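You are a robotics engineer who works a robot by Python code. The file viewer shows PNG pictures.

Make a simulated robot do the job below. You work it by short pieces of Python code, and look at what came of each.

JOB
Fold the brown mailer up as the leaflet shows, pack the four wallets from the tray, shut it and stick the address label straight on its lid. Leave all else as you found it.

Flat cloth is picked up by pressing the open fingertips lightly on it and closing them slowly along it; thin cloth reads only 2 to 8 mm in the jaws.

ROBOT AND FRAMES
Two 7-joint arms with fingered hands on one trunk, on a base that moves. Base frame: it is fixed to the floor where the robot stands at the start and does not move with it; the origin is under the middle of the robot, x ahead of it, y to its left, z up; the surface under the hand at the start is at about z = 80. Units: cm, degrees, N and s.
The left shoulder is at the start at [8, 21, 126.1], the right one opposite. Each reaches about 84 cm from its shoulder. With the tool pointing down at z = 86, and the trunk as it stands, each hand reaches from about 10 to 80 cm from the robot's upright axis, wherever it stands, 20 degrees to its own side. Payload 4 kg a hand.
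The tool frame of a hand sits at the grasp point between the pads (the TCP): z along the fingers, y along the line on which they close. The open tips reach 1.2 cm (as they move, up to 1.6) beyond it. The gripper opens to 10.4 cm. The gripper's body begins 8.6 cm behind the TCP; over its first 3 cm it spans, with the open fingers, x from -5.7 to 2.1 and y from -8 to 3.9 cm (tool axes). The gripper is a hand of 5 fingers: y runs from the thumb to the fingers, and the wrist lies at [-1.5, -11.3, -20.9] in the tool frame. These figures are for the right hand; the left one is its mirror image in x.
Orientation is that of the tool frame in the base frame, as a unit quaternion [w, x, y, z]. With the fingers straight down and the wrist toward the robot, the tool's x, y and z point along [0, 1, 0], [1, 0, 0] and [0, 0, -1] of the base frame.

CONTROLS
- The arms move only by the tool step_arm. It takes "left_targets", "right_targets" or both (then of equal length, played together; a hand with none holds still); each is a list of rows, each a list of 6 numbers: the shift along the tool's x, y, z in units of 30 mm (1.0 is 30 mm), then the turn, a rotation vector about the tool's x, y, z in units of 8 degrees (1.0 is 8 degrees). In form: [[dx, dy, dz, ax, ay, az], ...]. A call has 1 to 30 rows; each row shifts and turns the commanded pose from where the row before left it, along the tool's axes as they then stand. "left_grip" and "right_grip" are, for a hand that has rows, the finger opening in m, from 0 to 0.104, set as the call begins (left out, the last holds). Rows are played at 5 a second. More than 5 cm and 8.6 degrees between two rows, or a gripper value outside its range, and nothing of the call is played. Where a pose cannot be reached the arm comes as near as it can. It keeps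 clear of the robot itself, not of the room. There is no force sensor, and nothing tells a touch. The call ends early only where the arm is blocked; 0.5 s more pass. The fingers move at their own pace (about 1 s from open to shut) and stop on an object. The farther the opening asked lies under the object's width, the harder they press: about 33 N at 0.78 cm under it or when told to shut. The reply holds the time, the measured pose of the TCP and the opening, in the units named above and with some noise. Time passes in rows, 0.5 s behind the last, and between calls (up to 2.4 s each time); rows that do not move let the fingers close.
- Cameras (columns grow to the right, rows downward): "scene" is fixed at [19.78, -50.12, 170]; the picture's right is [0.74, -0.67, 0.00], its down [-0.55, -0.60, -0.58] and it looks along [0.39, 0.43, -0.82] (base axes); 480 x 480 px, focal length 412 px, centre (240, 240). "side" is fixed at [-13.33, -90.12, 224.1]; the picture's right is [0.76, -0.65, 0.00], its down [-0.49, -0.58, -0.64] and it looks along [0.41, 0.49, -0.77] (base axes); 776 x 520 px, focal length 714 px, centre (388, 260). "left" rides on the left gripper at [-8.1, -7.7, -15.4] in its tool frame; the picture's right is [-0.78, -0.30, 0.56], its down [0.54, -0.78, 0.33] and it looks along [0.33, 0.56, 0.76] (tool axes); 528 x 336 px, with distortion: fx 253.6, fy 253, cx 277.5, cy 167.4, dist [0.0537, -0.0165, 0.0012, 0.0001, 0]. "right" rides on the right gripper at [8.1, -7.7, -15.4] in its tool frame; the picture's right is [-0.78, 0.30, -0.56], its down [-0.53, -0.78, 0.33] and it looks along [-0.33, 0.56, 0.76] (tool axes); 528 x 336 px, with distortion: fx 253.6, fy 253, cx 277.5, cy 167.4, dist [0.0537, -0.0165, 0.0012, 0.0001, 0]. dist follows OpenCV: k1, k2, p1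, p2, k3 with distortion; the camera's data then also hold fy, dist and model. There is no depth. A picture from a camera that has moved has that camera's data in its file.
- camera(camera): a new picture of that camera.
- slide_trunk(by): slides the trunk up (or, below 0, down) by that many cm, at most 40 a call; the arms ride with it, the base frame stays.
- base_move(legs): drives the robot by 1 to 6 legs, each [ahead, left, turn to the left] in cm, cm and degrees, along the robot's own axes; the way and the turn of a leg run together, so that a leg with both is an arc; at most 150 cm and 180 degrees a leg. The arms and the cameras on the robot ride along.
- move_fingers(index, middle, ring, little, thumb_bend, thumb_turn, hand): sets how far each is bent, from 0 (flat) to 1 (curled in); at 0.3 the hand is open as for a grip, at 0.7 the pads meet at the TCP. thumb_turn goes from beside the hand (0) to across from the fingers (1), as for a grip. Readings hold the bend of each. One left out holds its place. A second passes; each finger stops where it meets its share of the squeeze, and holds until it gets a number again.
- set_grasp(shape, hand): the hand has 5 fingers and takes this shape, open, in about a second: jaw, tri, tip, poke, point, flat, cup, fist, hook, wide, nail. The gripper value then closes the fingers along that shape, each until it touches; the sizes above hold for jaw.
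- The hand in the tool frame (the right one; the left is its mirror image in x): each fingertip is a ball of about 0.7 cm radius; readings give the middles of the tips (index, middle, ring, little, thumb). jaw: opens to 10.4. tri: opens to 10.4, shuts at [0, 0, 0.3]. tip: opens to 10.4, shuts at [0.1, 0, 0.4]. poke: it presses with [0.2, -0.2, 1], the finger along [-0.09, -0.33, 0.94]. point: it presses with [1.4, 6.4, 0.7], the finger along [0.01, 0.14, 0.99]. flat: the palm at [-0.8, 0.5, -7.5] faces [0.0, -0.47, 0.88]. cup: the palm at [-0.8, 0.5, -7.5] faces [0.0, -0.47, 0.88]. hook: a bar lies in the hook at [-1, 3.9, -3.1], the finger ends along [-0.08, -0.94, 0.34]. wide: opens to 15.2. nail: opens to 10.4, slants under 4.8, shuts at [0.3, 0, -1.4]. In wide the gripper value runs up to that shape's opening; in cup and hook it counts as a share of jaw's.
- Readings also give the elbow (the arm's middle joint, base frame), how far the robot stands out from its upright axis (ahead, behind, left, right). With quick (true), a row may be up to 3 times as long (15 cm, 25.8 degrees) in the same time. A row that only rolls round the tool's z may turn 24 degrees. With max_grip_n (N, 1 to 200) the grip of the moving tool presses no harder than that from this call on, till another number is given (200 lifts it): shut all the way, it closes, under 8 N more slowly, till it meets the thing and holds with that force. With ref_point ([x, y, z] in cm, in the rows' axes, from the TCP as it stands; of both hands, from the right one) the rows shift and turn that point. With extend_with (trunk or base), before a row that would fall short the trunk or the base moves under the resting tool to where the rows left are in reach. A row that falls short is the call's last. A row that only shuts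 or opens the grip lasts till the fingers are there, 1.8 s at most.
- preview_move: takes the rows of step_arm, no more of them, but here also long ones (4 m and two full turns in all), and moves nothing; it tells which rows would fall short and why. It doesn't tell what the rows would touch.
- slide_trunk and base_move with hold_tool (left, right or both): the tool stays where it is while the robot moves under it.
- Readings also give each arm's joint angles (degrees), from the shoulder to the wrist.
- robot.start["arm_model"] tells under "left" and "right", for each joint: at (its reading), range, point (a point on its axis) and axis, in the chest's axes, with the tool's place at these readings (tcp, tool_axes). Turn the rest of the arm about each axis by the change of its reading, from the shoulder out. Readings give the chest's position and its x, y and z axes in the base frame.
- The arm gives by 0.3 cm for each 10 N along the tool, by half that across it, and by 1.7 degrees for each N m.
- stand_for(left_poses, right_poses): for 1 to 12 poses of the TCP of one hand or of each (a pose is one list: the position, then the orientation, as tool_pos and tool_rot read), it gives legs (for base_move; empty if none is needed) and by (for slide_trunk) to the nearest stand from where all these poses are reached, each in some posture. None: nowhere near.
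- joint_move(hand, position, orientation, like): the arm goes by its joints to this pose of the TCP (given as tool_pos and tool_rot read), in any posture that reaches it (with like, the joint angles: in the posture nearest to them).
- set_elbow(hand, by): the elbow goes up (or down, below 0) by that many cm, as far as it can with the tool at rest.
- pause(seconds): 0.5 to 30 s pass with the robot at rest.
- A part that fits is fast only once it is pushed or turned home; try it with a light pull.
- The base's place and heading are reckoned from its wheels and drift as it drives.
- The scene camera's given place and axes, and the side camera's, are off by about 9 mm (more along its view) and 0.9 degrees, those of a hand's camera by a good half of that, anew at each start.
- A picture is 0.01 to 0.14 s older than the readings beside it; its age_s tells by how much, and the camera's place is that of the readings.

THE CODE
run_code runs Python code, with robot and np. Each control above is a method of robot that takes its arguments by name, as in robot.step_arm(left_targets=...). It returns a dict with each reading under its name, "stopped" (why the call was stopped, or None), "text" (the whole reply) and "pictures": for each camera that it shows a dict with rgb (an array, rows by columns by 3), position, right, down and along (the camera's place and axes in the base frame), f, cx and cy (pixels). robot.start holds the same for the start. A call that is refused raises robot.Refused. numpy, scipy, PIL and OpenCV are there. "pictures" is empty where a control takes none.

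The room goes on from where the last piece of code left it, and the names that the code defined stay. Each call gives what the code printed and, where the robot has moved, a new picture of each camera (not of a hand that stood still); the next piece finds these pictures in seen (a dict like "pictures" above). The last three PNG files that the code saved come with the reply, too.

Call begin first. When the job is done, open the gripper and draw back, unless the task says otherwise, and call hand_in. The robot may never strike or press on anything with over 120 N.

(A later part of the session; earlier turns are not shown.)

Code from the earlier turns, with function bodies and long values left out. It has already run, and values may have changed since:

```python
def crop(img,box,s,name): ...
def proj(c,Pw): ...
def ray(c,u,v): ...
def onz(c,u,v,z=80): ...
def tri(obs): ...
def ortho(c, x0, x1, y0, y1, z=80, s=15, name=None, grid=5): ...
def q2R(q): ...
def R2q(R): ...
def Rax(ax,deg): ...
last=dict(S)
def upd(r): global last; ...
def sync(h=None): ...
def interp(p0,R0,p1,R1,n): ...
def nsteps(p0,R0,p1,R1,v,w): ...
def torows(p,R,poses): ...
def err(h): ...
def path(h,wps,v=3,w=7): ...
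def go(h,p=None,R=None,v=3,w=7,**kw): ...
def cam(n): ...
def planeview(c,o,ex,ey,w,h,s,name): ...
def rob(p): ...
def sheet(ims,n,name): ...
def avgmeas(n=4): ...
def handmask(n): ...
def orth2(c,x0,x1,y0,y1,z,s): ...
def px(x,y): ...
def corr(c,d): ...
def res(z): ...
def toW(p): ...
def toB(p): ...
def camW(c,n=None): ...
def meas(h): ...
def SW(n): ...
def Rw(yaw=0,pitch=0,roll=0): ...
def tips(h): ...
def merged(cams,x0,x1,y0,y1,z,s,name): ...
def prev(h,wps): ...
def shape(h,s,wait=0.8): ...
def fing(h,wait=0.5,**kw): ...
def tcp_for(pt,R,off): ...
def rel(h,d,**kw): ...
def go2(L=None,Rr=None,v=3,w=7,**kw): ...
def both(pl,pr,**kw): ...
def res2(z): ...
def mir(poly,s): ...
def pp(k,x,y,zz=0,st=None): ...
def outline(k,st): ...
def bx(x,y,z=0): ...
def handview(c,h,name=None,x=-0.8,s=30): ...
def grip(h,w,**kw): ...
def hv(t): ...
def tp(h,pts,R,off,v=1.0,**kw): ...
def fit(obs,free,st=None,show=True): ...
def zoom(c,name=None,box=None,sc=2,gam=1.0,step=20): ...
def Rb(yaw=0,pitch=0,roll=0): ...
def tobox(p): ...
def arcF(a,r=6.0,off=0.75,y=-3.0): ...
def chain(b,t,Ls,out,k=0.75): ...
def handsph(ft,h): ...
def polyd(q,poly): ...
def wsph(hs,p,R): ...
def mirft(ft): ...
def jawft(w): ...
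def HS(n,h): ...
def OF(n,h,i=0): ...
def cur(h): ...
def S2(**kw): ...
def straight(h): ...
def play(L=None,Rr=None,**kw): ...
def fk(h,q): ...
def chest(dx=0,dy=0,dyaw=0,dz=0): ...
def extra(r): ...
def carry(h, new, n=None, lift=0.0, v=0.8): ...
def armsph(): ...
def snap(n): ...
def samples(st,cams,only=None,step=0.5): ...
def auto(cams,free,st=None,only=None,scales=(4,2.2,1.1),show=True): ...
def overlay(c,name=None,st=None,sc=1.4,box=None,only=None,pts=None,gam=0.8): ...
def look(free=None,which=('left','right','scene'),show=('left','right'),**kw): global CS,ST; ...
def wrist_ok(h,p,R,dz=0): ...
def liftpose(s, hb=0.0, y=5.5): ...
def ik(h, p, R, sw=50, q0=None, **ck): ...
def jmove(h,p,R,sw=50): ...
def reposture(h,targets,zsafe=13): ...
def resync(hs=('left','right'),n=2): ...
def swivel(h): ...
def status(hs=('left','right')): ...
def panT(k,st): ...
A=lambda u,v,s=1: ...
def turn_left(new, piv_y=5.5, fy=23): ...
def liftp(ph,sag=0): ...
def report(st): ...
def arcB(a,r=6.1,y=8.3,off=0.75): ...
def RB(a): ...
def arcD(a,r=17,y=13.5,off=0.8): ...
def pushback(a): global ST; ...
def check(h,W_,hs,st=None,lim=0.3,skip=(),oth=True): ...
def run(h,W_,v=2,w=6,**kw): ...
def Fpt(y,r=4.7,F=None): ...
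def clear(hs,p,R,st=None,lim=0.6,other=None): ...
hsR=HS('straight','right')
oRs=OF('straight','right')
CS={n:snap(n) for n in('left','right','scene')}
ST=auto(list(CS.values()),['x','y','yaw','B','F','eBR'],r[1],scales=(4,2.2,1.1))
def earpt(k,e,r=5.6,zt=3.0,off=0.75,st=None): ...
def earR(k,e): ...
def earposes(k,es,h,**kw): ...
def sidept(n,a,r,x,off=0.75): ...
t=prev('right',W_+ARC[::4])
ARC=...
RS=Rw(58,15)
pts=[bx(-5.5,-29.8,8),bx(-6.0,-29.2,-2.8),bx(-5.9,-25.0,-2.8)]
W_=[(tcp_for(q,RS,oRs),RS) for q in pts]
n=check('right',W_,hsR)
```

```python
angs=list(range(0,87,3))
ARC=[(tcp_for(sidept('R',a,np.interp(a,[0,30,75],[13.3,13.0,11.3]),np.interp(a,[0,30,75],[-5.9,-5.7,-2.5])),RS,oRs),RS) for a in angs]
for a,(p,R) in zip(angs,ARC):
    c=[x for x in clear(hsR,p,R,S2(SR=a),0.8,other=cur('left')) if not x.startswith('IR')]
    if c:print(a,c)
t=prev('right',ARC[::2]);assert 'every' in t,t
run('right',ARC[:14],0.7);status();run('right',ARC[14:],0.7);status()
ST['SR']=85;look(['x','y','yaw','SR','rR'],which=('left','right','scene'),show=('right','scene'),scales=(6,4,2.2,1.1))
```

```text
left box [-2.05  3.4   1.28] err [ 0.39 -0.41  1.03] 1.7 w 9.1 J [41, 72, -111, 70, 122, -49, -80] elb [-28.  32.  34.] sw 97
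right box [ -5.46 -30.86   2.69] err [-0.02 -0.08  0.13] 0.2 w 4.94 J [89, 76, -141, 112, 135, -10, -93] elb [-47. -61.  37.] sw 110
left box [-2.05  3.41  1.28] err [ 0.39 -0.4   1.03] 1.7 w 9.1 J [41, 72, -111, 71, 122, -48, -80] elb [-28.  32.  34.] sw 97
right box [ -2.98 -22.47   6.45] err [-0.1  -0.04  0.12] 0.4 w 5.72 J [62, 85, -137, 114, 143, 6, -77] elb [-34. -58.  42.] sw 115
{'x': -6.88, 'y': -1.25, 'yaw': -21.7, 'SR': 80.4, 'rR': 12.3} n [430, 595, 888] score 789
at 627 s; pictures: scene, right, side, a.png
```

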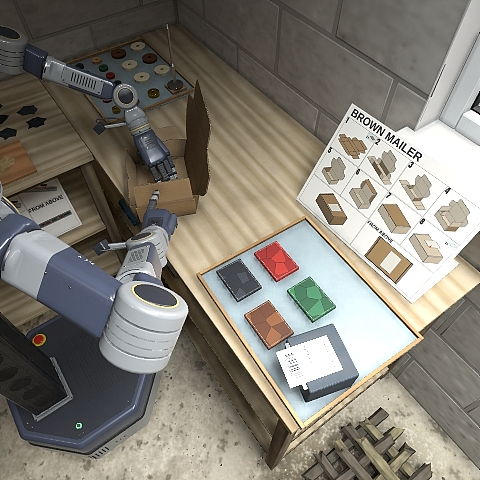

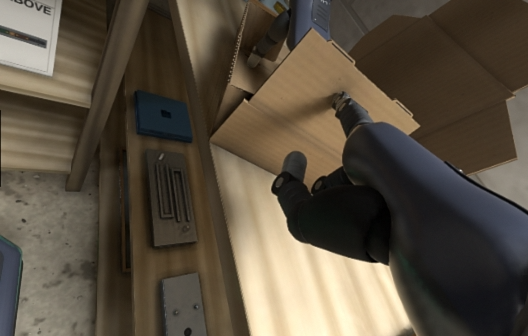

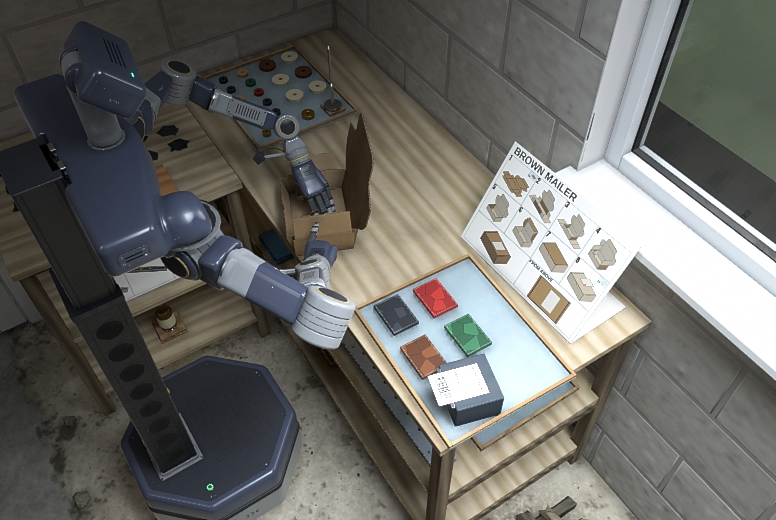

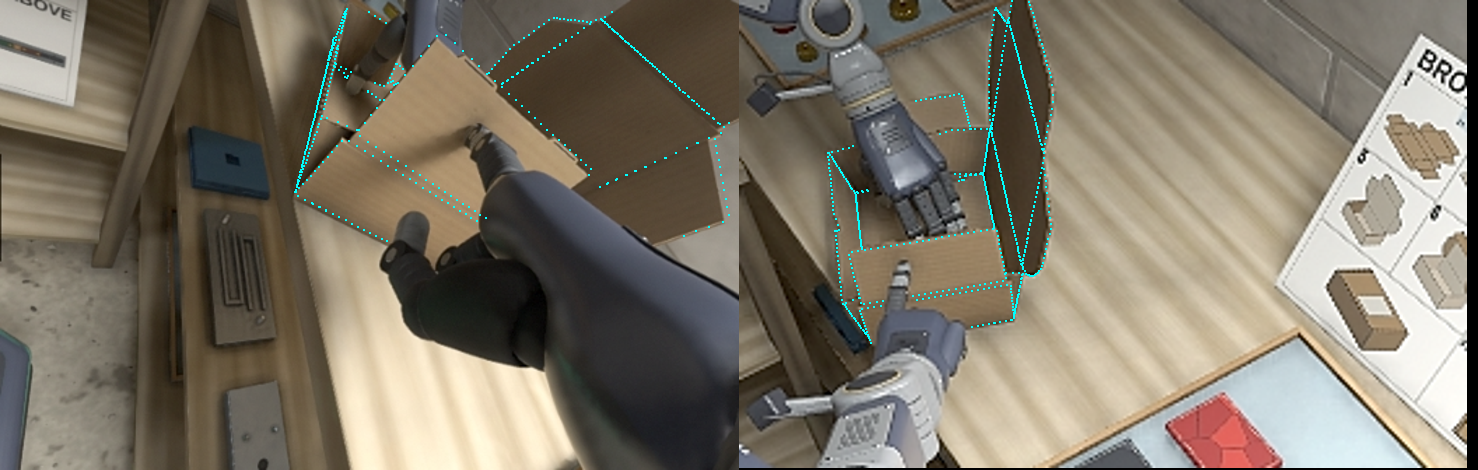

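```python
run('right',ARC[:12:-1],1.2);rel('right',Rax('z',ST['yaw'])@[0,-4,1.5],v=1.5)
rel('left',[0,0,2.2],v=1);grip('left',7.0);pL=bx(-1.2,5.0,0.3);LH=Rb(-68,0)
print(clear(HS(jawft(7),'left'),pL+[0,0,1],LH,S2(F=88,B=88),1.0))
go('left',pL+[0,0,2],LH,v=1);resync();go('left',pL,LH,v=0.6);status()
ST['SR']=45;ST['rR']=0;look(['x','y','yaw','SR','rR'],which=('left','right','scene'),show=('left','right'),scales=(8,4,2.2,1.1))
```

```text
['bot:mid3 0.0', 'table:mid3 0.2']
left box [-1.09  4.82  1.43] err [ 0.04 -0.21  1.13] 0.8 w 6.73 J [39, 72, -110, 65, 123, -52, -83] elb [-28.  31.  35.] sw 97
right box [ -5.53 -34.69   4.21] err [-0.18 -0.01 -0.08] 0.2 w 5.1 J [99, 78, -138, 113, 132, -21, -94] elb [-53. -61.  38.] sw 109
{'x': -6.95, 'y': -1.12, 'yaw': -21.5, 'SR': 50.6, 'rR': 9.5} n [460, 510, 1044] score 844
at 640 s; pictures: scene, right, left, side, a.png
```

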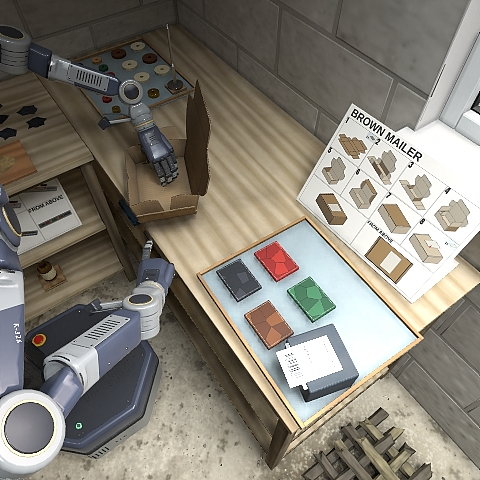

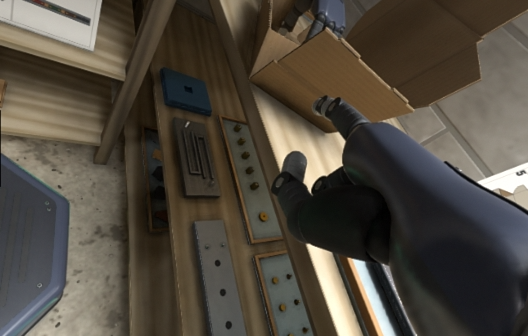

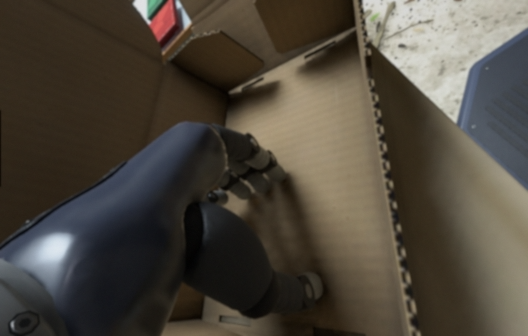

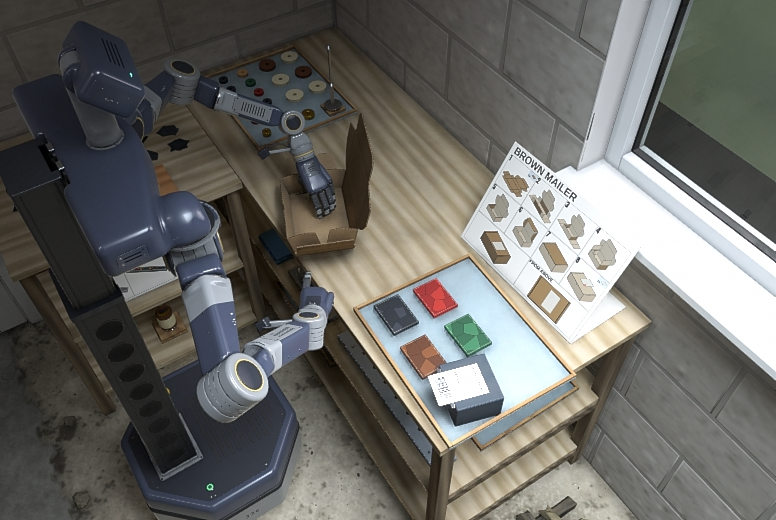

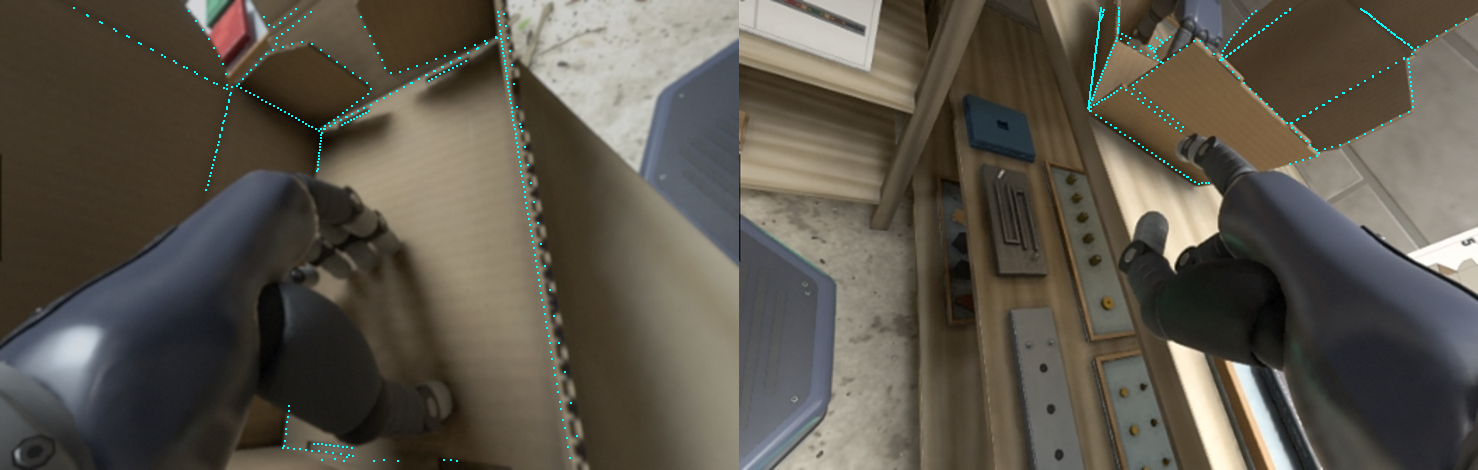

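```python
def Fout(F,y=-6,r=5.6,off=0.7): return pp('F',-7.65-r,y,-off,S2(F=F))
for yw,pt in((45,0),(50,-10),(55,-15)):
    R=Rb(yw,pt);W_=[(tcp_for(bx(-12,-20,14),Rb(65,pt),oRs),Rb(65,pt)),(tcp_for(bx(-12,-6,9),R,oRs),R),(tcp_for(Fout(68),R,oRs),R),(tcp_for(Fout(93),R,oRs),R)]
    print(yw,pt,check('right',W_[:3],hsR),clear(hsR,*W_[3],S2(F=93),0.8,other=cur('left')),prev('right',W_)[:150])
```

```text
right hand would fall short: row 1, 2, 3 (row 1: joint 3 at its end (1 is at the shoulder); short by 8.5 cm and 14.0 degrees; another posture of the arm reaches the last pose; with extend_with the robot looks for a place from which the rows are in reach)
45 0 100 ['F:ind3 -0.0'] right hand would fall short: row 1, 2, 3, 4 (row 1: joint 3 at its end (1 is at the shoulder); short by 8.5 cm and 14.0 degrees; another posture of th
right hand would fall short: row 1, 2, 3 (row 1: joint 3, 5 at its end (1 is at the shoulder); short by 8.3 cm and 17.0 degrees; another posture of the arm reaches the last pose; with extend_with the robot looks for a place from which the rows are in reach)
50 -10 100 ['F:ind3 -0.0'] right hand would fall short: row 1, 2, 3, 4 (row 1: joint 3, 5 at its end (1 is at the shoulder); short by 8.3 cm and 17.0 degrees; another posture of
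right hand would fall short: row 1 (row 1: the arm would meet the robot's body; short by 2.4 cm and 6.0 degrees; another posture of the arm reaches the last pose; with extend_with the robot looks for a place from which the rows are in reach)
55 -15 100 ['F:ind3 -0.0'] right hand would fall short: row 1 (row 1: the arm would meet the robot's body; short by 2.4 cm and 6.0 degrees; another posture of the arm reaches th
at 640 s; pictures: scene, side
```

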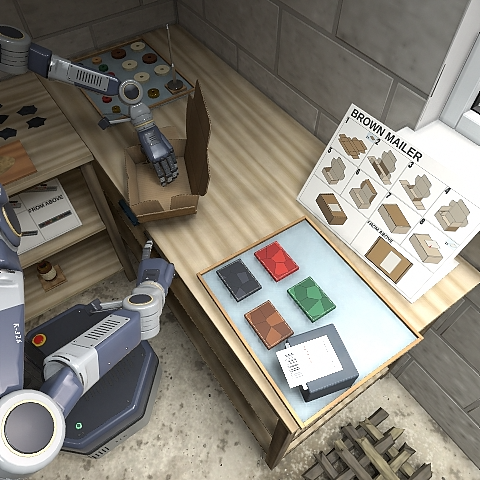

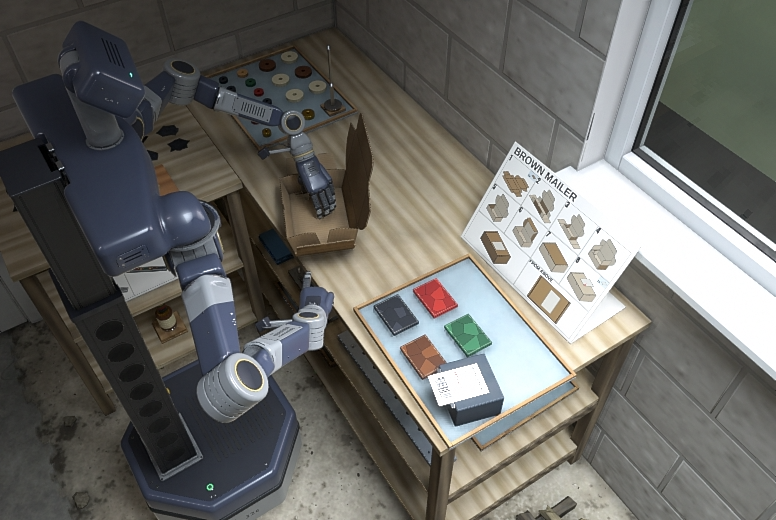

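```python
RE=Rb(90,0)
W_=[(tcp_for(bx(-3,-27,17),Rb(85,5),oRs),Rb(85,5)),(bx(-3,-20,22),RE)]
assert check('right',W_,hsR)==0
run('right',W_,2,4);shape('right','jaw');grip('right',0.25);robot.pause(seconds=0.5);print(last['right_fingertips'])
hs0=HS(jawft(0.2),'right')
W_=[(bx(-3.4,-11.2,16),RE),(bx(-3.4,-11.2,10),RE)];assert check('right',W_,hs0)==0
run('right',W_,1.5);resync(['right']);status(['right'])
look(['x','y','yaw','F','eFR'],which=('right',),show=())
print(np.round(tobox(pp('eFR',-14.4,-16.2)),2),np.round(tobox(pp('eBR',14.5,-16.2)),2))
go('right',bx(-3.4,-11.3,8.8),v=0.5);go('right',bx(-3.2,-11.4,7.6),v=0.25);status(['right']);rel('right',[0,0,3],v=1)
ST['F']=86;look(['F','eFR'],which=('right','left'),show=('right','left'),scales=(6,4,2.2,1.1))
```

```text
right hand would fall short: row 2 (row 2: the arm would meet the robot's body; short by 9.3 cm and 4.0 degrees; another posture of the arm reaches the last pose; with extend_with the robot looks for a place from which the rows are in reach)
Traceback (most recent call last):
  File "code90", line 4, in <module>
    assert check('right',W_,hsR)==0
           ^^^^^^^^^^^^^^^^^^^^^^^^
AssertionError
at 640 s; pictures: scene, side
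```

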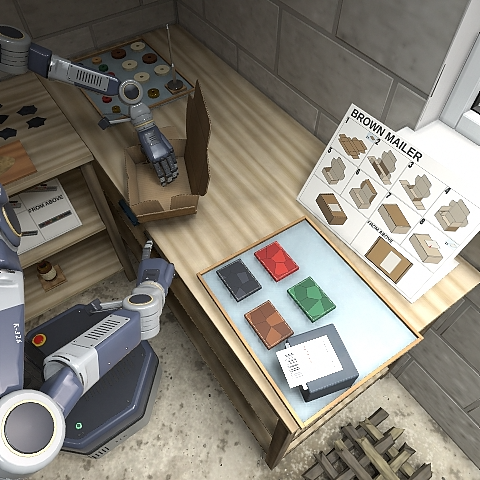

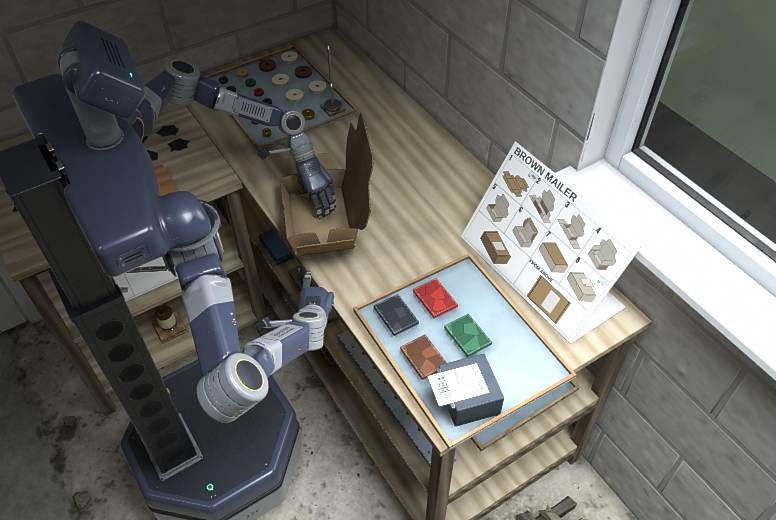

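```python
W_=[(tcp_for(bx(-1,-28,11),Rb(85,5),oRs),Rb(85,5)),(tcp_for(bx(6,-26,13),Rb(88,0),oRs),Rb(88,0))]
assert check('right',W_,hsR)==0
run('right',W_,2,4);upd(robot.set_elbow(hand='right',by=-14));resync(['right']);status(['right'])
W_=[(bx(-1,-24,19),RE),(bx(-3,-17,19),RE)];print(check('right',W_,hsR))
```

```text
right box [  6.6  -35.89  10.53] err [ 0.01 -0.    0.01] 0.0 w 5.1 J [82, 72, -98, 99, 101, -61, -55] elb [-45. -60.  33.] sw 81
0
at 645 s; pictures: scene, right, side
```

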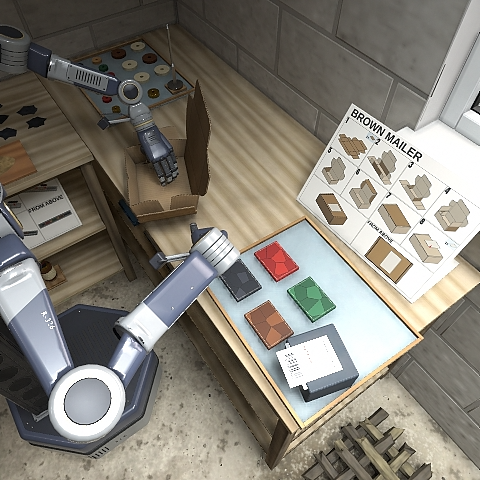

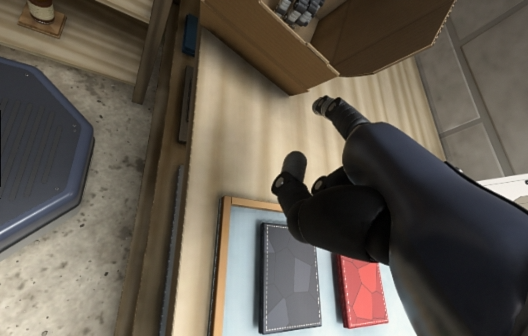

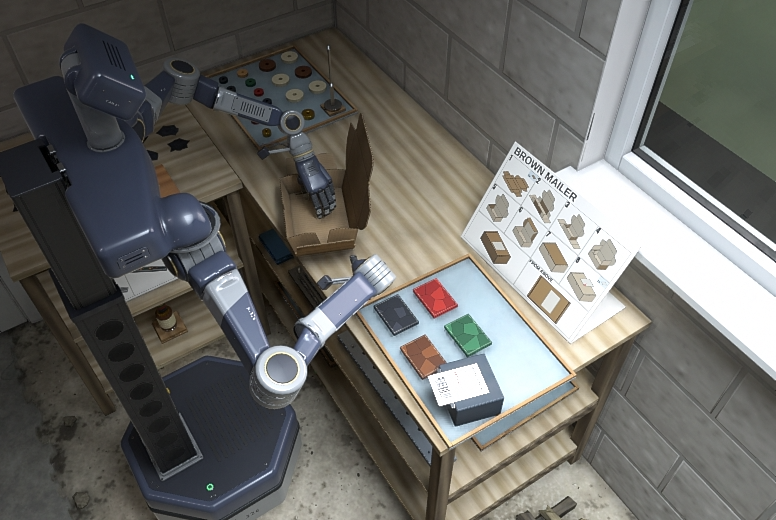

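```python
run('right',W_,2,4);shape('right','jaw');grip('right',0.25);robot.pause(seconds=0.5);print(last['right_fingertips'])
hs0=HS(jawft(0.2),'right')
W_=[(bx(-3.4,-11.2,17),RE),(bx(-3.4,-11.2,10),RE)];assert check('right',W_,hs0)==0
run('right',W_,1.5);resync(['right']);status(['right'])
look(['x','y','yaw','F','eFR'],which=('right',),show=())
print(np.round(tobox(pp('eFR',-14.4,-16.2)),2),np.round(tobox(pp('eBR',14.5,-16.2)),2))
go('right',bx(-3.4,-11.3,8.8),v=0.5);go('right',bx(-3.2,-11.4,7.6),v=0.25);status(['right']);rel('right',[0,0,3],v=1)
ST['F']=86;look(['F','eFR'],which=('right','left'),show=('right','left'),scales=(6,4,2.2,1.1))
```

```text
[[0.55, 0.8, 0.37], [-1.06, 0.8, 0.42], [-2.7, 0.86, -0.04], [-4.19, 1.08, -1.17], [-0.01, -0.96, 0.35]]
right box [ -3.42 -11.36   9.87] err [ 0.02 -0.01 -0.03] 0.1 w 0.39 J [38, 73, -102, 104, 68, -46, 3] elb [-25. -50.  34.] sw 83
{'x': -6.67, 'y': -1.31, 'yaw': -21.8, 'F': 76.7, 'eFR': 92.3} n [583] score 352
[ -4.58 -11.26   7.75] [  4.54 -10.95   7.81]
right box [ -2.97 -11.34   7.69] err [ 0.24 -0.03  0.09] 0.1 w 0.39 J [38, 70, -105, 101, 67, -43, 1] elb [-26. -50.  33.] sw 83
{'F': 75.8, 'eFR': 90.1} n [599, 442] score 557
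at 662 s; pictures: scene, right, left, side, a.png
```

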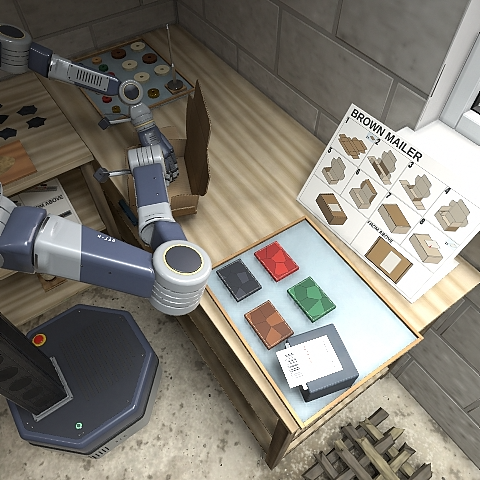

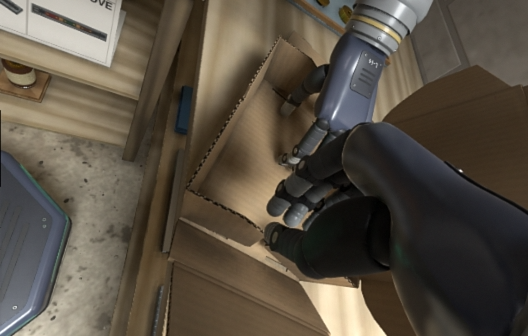

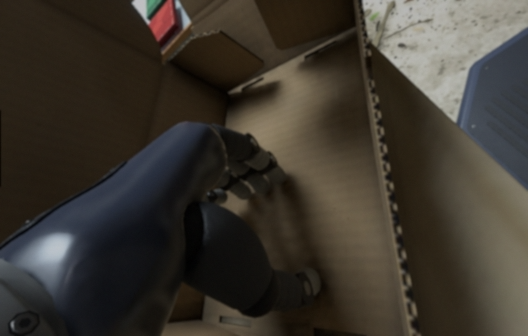

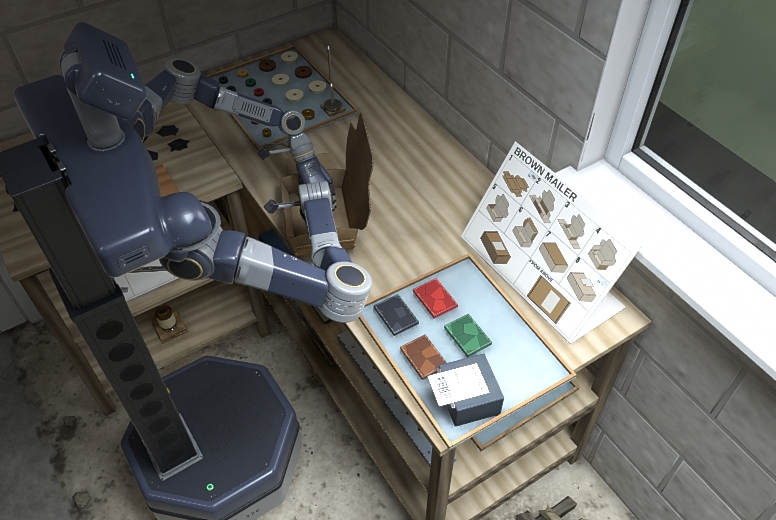

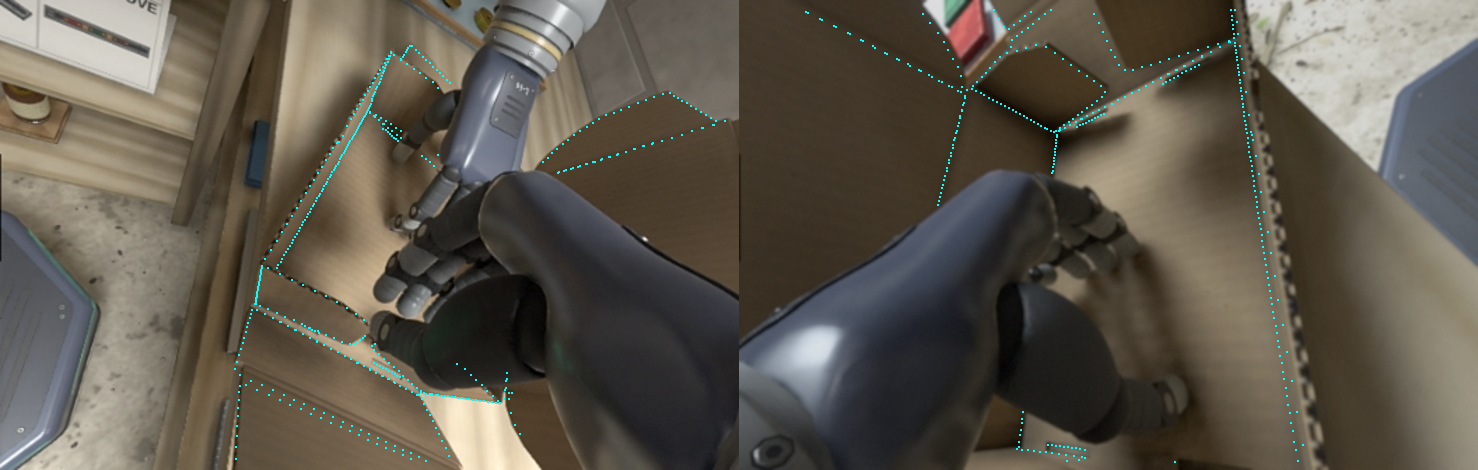

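```python
grip('right',0);robot.pause(seconds=0.5);print(last['right_fingertips'],last['right_grip_width'])
go('right',bx(-4.7,-11.45,10),v=1);go('right',bx(-4.7,-11.45,8.7),v=0.5);go('right',bx(-4.2,-11.45,7.4),v=0.25);status(['right'])
ST['F']=88;look(['F','eFR'],which=('right',),show=(),scales=(6,4,2.2,1.1));im1=overlay(CS['right'],sc=1.2)
rel('right',[0,0,3],v=1)
look(['F','eFR'],which=('right','left'),show=(),scales=(6,4,2.2,1.1))
sheet([im1,overlay(CS['right'],sc=1.2)],2,'a.png')
```

```text
[[0.42, 0.61, 0.32], [-1.03, 0.25, 0.27], [-2.66, 0.39, 0.02], [-4.2, 0.6, -1.13], [-0.05, 0.04, 0.08]] 0.0
right box [ -4.   -11.18   8.02] err [0.29 0.18 0.62] 0.4 w 0.0 J [38, 70, -105, 103, 65, -43, 3] elb [-26. -50.  33.] sw 83
{'F': 90.5, 'eFR': 85.6} n [576] score 332
{'F': 84.4, 'eFR': 90.0} n [627, 447] score 582
at 668 s; pictures: scene, right, side, a.png
```

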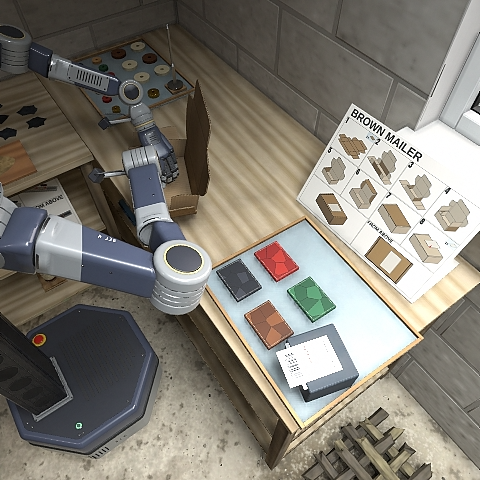

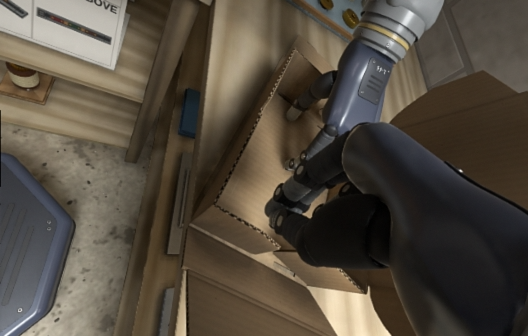

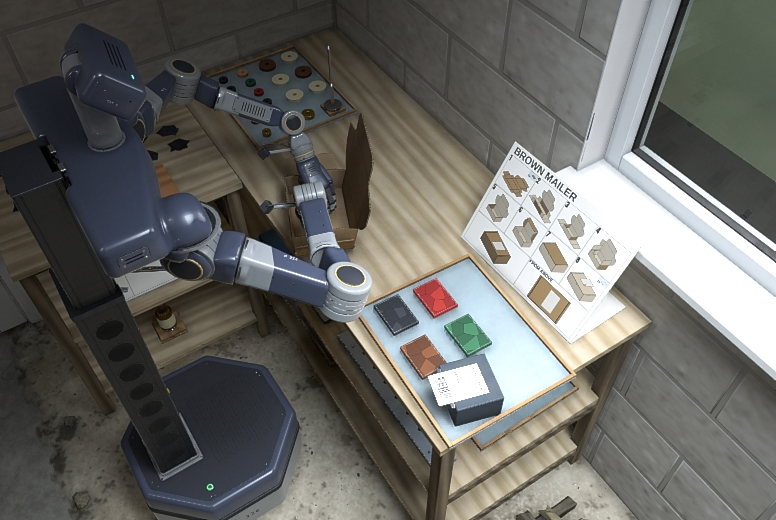

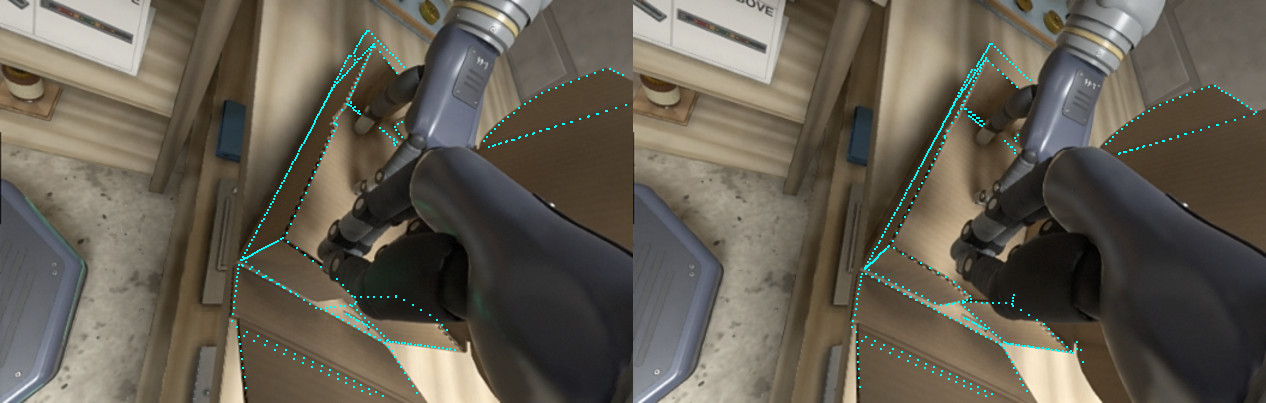

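```python
go('right',bx(1.7,-11.35,10.5),v=1);resync(['right']);go('right',bx(1.7,-11.35,8.9),v=0.5);go('right',bx(1.6,-11.35,8.1),v=0.2);status(['right'])
rel('right',[0,0,3],v=1);go('right',bx(-3,-13,16),v=1.5)
CS={n:snap(n) for n in('left','right','scene','side')}
r=[auto(list(CS.values()),['B'],S2(B=b),scales=(3,2.2,1.1)) for b in(78,84,90)]
```

```text
right box [  1.59 -11.22   8.17] err [0.04 0.12 0.07] 0.0 w 0.0 J [38, 72, -102, 94, 78, -44, -12] elb [-25. -50.  34.] sw 84
{'B': 80.6} n [443, 723, 630, 598] score 944
{'B': 80.8} n [443, 724, 631, 597] score 945
{'B': 93.6} n [411, 767, 637, 477] score 792
at 676 s; pictures: scene, right, side
```

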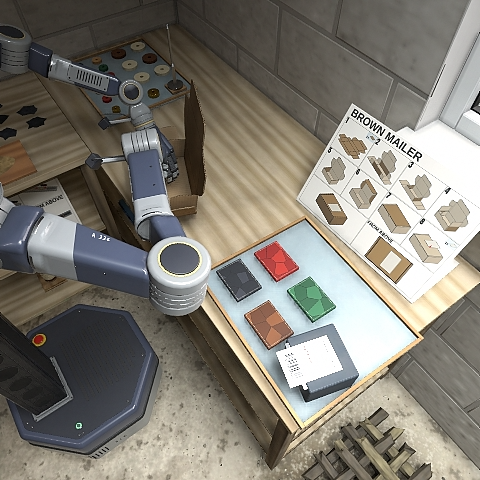

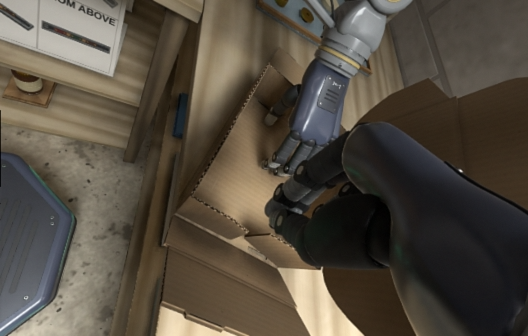

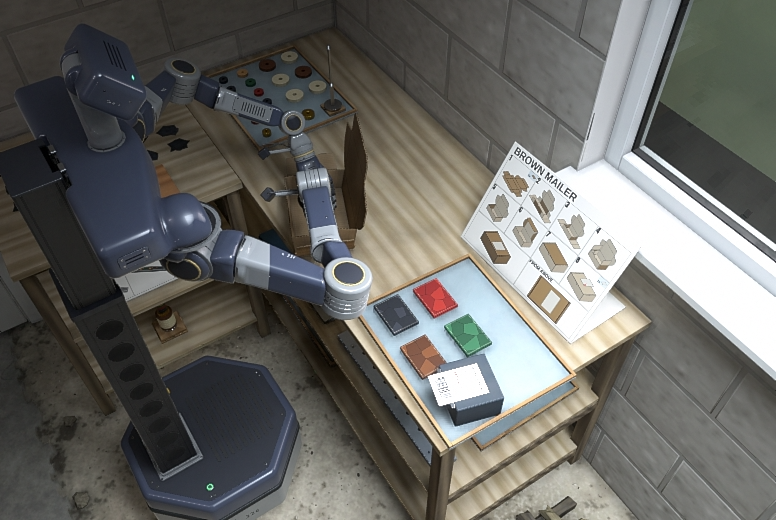

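```python
go('right',bx(1.7,-11.45,10.5),v=1.5);go('right',bx(1.7,-11.45,8.7),v=0.5);go('right',bx(1.5,-11.45,7.65),v=0.2);status(['right'])
rel('right',[0,0,3],v=1);go('right',bx(-3,-13,16),v=1.5)
CS={n:snap(n) for n in('left','right','scene','side')}
r=[auto(list(CS.values()),['B'],S2(B=b),scales=(3,2.2,1.1)) for b in(81,85,89)]
ST=auto(list(CS.values())[:2],['x','y','yaw','F','eFR','eBR','SR','rR'],r[1],scales=(3,2.2,1.1))
sheet([overlay(CS['right'],sc=1.4),overlay(CS['left'],sc=1.4)],2,'a.png')
```

```text
right box [  1.53 -11.51   7.84] err [ 0.01 -0.07  0.19] 0.1 w 0.0 J [39, 71, -102, 94, 77, -43, -12] elb [-26. -50.  34.] sw 84
{'B': 85.5} n [437, 732, 625, 576] score 951
{'B': 85.5} n [437, 732, 626, 576] score 951
{'B': 85.3} n [427, 732, 628, 573] score 943
{'x': -6.87, 'y': -1.28, 'yaw': -22.1, 'F': 86.0, 'eFR': 89.9, 'eBR': 97.3, 'SR': 55.4, 'rR': 1.7} n [420, 736] score 664
at 683 s; pictures: scene, side, a.png
```

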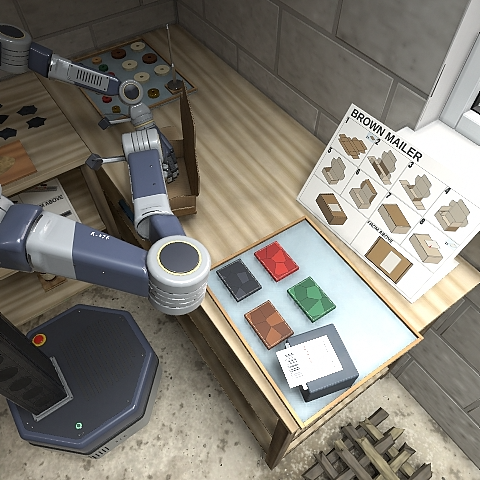

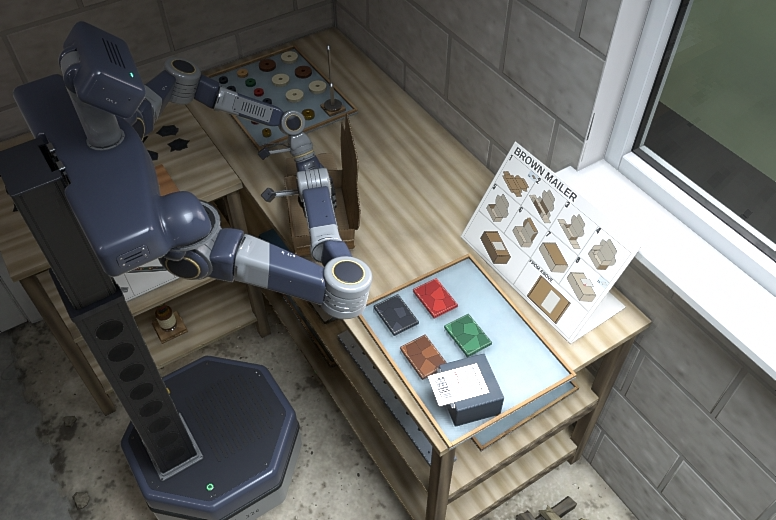

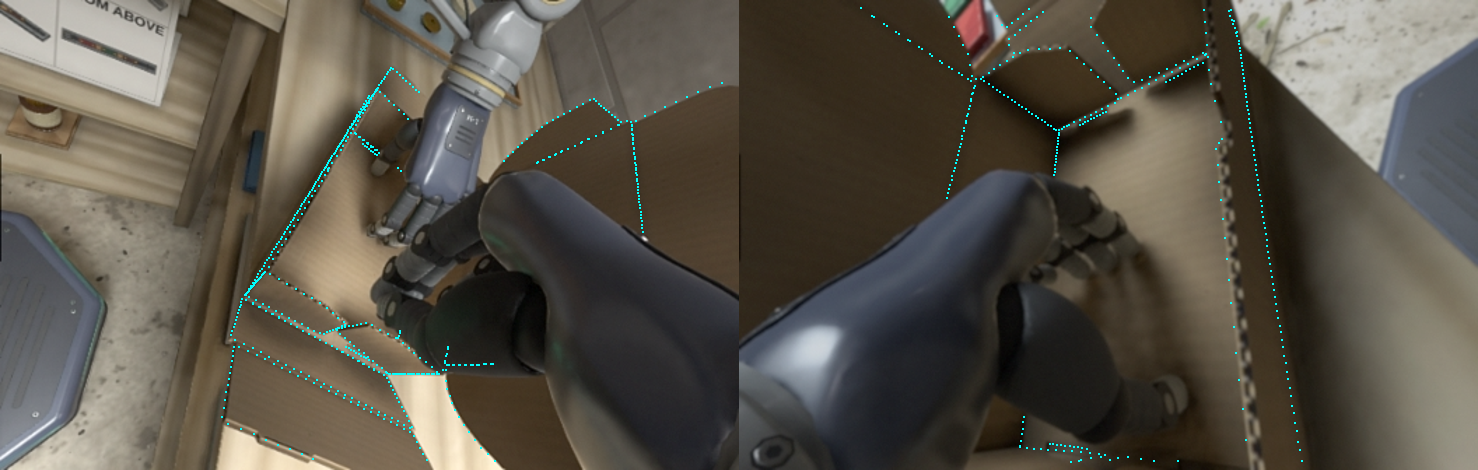

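```python
def rollst(n,Sa,ph,fr=0.55): 
    r=min(ph*fr,90);return S2(**{'S'+n:Sa,'r'+n:r,'I'+n:ph-r})
def rollpose(n,Sa,ph,x=-1.0,d=None,ht=None,tg=0.08):
    sy=1 if n=='L' else -1
    d=d or np.interp(ph,[0,90,180],[5.2,5.5,5.3])
    f=tobox(pp('I'+n,x,sy*(19.7+d),-0.72,rollst(n,Sa,ph)));f=np.array([abs(f[1]),f[2]])
    th90=np.array([12.5+tg,np.interp(ph,[90,135,180],[4.6,3.9,2.2]) if ht is None else ht])
    if ph>=90: t=th90
    else:
        g=tobox(pp('I'+n,x,sy*(19.7+5.5),-0.72,rollst(n,90,90)));e=th90-[abs(g[1]),g[2]]
        a=np.radians(np.interp(Sa,[55,90],[10,0]));t=f+np.array([e[0]*np.cos(a)+e[1]*np.sin(a),-e[0]*np.sin(a)+e[1]*np.cos(a)])
    v=f-t;s=np.linalg.norm(v);pit=np.degrees(np.arctan2(v[1],-v[0]));R=Rb(-sy*90,pit);m=(f+t)/2
    return bx(x,sy*m[0],m[1])-R[:,2]*0.35,R,s-1.45,pit,f,t
def sidehand(n): return 'left' if n=='L' else 'right'
for Sa,ph in[(45,0),(55,2),(70,5),(90,10),(90,40),(90,70),(90,90),(90,110),(90,130),(90,150),(90,165),(90,180)]:
    p,R,w,pit,f,t=rollpose('R',Sa,ph)
    print(Sa,ph,'w %.1f pit %.0f'%(w,pit),np.round(f,1),np.round(t,1),clear(HS(jawft(w),'right'),p,R,rollst('R',max(Sa,55),ph),0.25,other=cur('left')))
print(prev('right',[(bx(-1,-27,22),Rb(90,30))]+[rollpose('R',*a)[:2] for a in[(45,0),(70,5),(90,10),(90,90),(90,130),(90,180)]]))
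```

```text
45 0 w 6.5 pit 40 [21.5  8.9] [27.6  3.8] []
55 2 w 6.5 pit 40 [19.7 10.6] [25.8  5.5] ['IR:mid3 -0.8']
70 5 w 6.5 pit 36 [16.5 12.5] [22.9  7.8] ['IR:mid2 -0.8']
90 10 w 6.5 pit 30 [11.4 13.4] [18.3  9.4] ['IR:mid2 -0.3']
90 40 w 6.5 pit 30 [ 8.6 12.6] [15.5  8.6] ['IR:mid3 -0.1']
90 70 w 6.5 pit 30 [ 6.4 10.5] [13.3  6.5] ['IR:mid3 -0.1']
90 90 w 6.5 pit 30 [5.7 8.6] [12.6  4.6] ['SR:th3 0.1', 'IR:mid3 -0.1']
90 110 w 5.7 pit 19 [5.8 6.6] [12.6  4.3] ['SR:th3 0.1', 'IR:mid3 -0.1']
90 130 w 4.7 pit 7 [6.5 4.7] [12.6  4. ] ['SR:th3 0.1', 'IR:mid3 -0.1']
90 150 w 3.4 pit -1 [7.7 3.2] [12.6  3.3] ['SR:th3 0.0', 'rR:th2 0.2', 'IR:mid3 -0.1']
90 165 w 2.2 pit -5 [9.  2.5] [12.6  2.8] ['SR:th3 0.0', 'rR:th2 0.1', 'IR:mid3 -0.1']
90 180 w 0.8 pit -2 [10.3  2.1] [12.6  2.2] ['eBR:ring3 -0.4', 'SR:th3 0.0', 'rR:th1 0.2', 'IR:mid3 -0.0']
every row is in reach
at 683 s; pictures: scene, side
```

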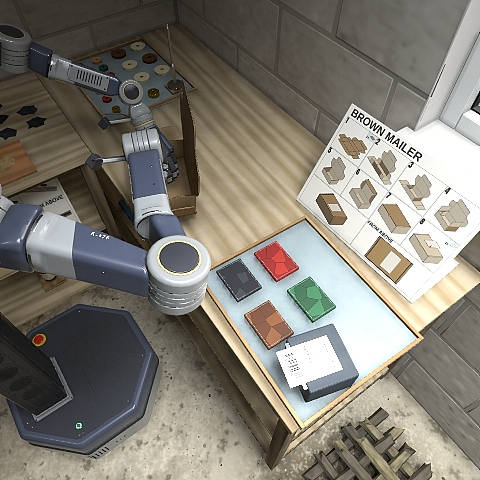

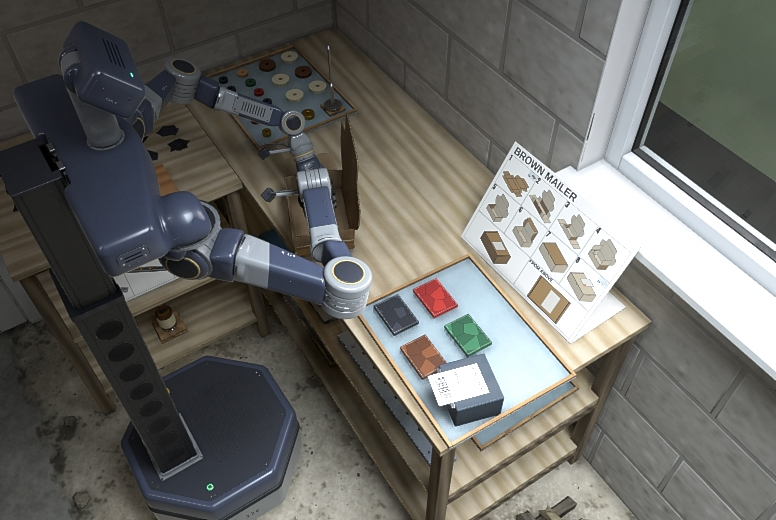

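```python
def rp(n,Sa,ph,**kw):
    if ph<70: kw.setdefault('d',np.interp(ph,[0,20,70],[6.2,6.1,5.5]))
    return rollpose(n,Sa,ph,**kw)
P0=rp('R',42,0);hs65=HS(jawft(6.5),'right')
W_=[(bx(-2,-22,18),Rb(90,15)),(bx(-1,-29,16),P0[1]),(P0[0]+bx(0,-2,1)-bx(0,0,0),P0[1]),P0[:2]]
assert check('right',W_[:2],hs0)==0
run('right',W_[:2],2,4);grip('right',6.5);assert check('right',W_[2:],hs65)==0
run('right',W_[2:],1.2,4);status(['right']);resync(['right']);go('right',*P0[:2])
seq=[(s,np.interp(s,[50,90],[0,8])) for s in range(45,91,5)]+[(90,p) for p in range(15,51,7)]
run('right',[rp('R',*a)[:2] for a in seq],0.6,3);status()
ST=rollst('R',90,50);look(['SR','rR','IR'],which=('left','right'),scales=(6,4,2.2,1.1))
```

```text
right box [ -1.06 -26.07   6.93] err [-0.08 -0.04  0.16] 0.2 w 6.39 J [101, 48, -117, 94, 130, -54, -102] elb [-53. -54.  23.] sw 68
left box [-1.05  4.88  1.4 ] err [ 0.15 -0.2   1.1 ] 0.5 w 6.45 J [39, 74, -111, 66, 124, -52, -82] elb [-27.  31.  34.] sw 98
right box [ -0.98 -11.07  10.46] err [ 0.02 -0.   -0.11] 0.5 w 6.44 J [59, 62, -113, 101, 113, -17, -61] elb [-34. -55.  29.] sw 80
{'SR': 90.0, 'rR': 34.3, 'IR': 19.1} n [453, 590] score 507
at 700 s; pictures: scene, right, side, a.png
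```

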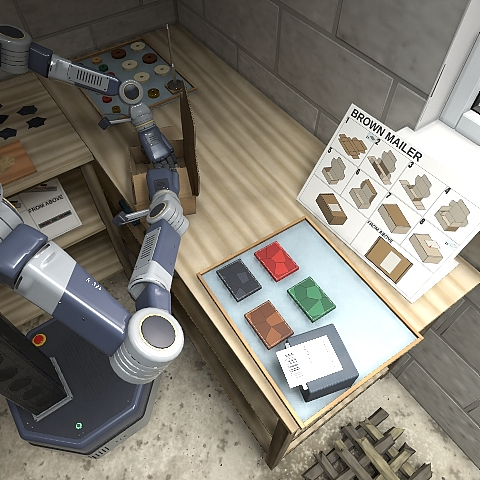

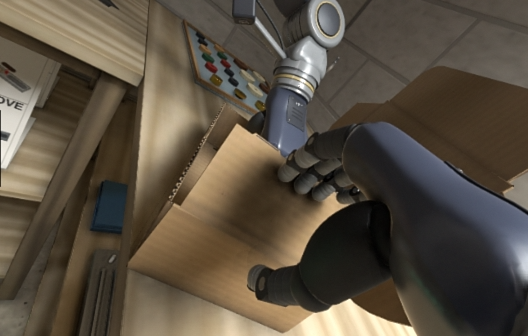

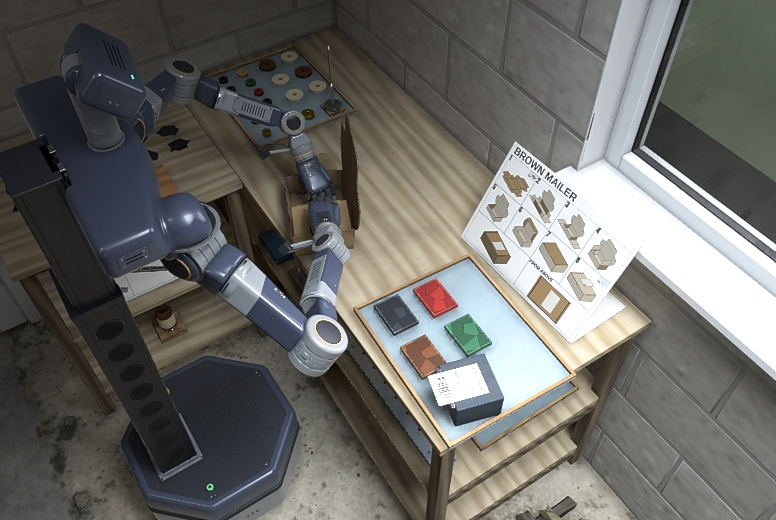

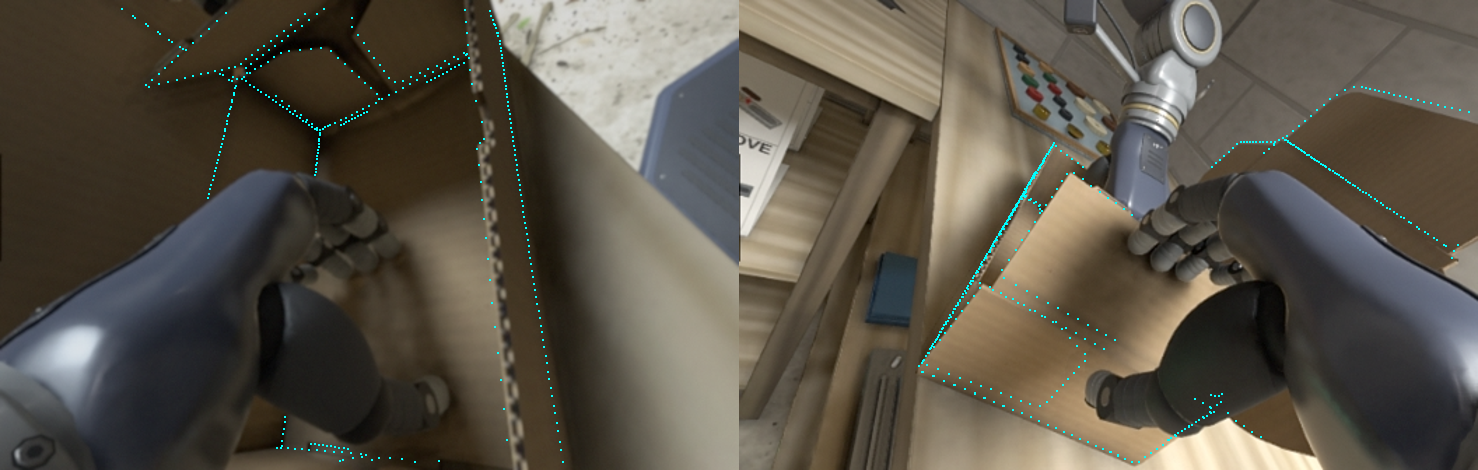

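```python
def rollto(n,phs,**kw):
    h=sidehand(n)
    for ph in phs:
        p,R,w,*_=rp(n,90,ph,**kw)
        ps=path(h,[(p,R)],0.5,3);play(**{('L' if h=='left' else 'Rr'):ps,h+'_grip':float(max(w,0))/100})
        e=err(h);print(ph,'w',round(w,1),last[h+'_grip_width'],e[0],e[1],np.round(tobox(tips(h))[[1,4],1:],1).tolist())
run('right',[rp('R',90,p)[:2] for p in range(55,91,5)],0.5,3);status(['right'])
rollto('R',[100,110,120,130])
ST=rollst('R',90,130);look(['SR','rR','IR','F','B'],which=('left','right'),scales=(6,4,2.2,1.1),show=())
sheet([overlay(CS['left'],gam=0.55),overlay(CS['right'])],2,'a.png')
```

```text
right box [-1.07 -9.18  6.77] err [-0.01  0.16 -0.12] 0.2 w 6.48 J [56, 55, -112, 95, 113, -17, -66] elb [-34. -53.  26.] sw 74
100 w 6.2 6.17 [ 0.09  0.07 -0.08] 0.4 [[-5.5, 7.5], [-12.6, 4.4]]
110 w 5.7 5.39 [ 0.08  0.06 -0.15] 0.4 [[-5.7, 6.3], [-12.3, 4.3]]
120 w 5.3 5.19 [ 0.07  0.03 -0.  ] 0.3 [[-5.8, 5.6], [-12.5, 4.2]]
130 w 4.7 4.47 [ 0.02 -0.   -0.04] 0.3 [[-6.4, 4.7], [-12.4, 4.0]]
{'SR': 94.5, 'rR': 66.6, 'IR': 64.0, 'F': 86.0, 'B': 86.4} n [258, 503] score 366
at 707 s; pictures: scene, right, side, a.png
```

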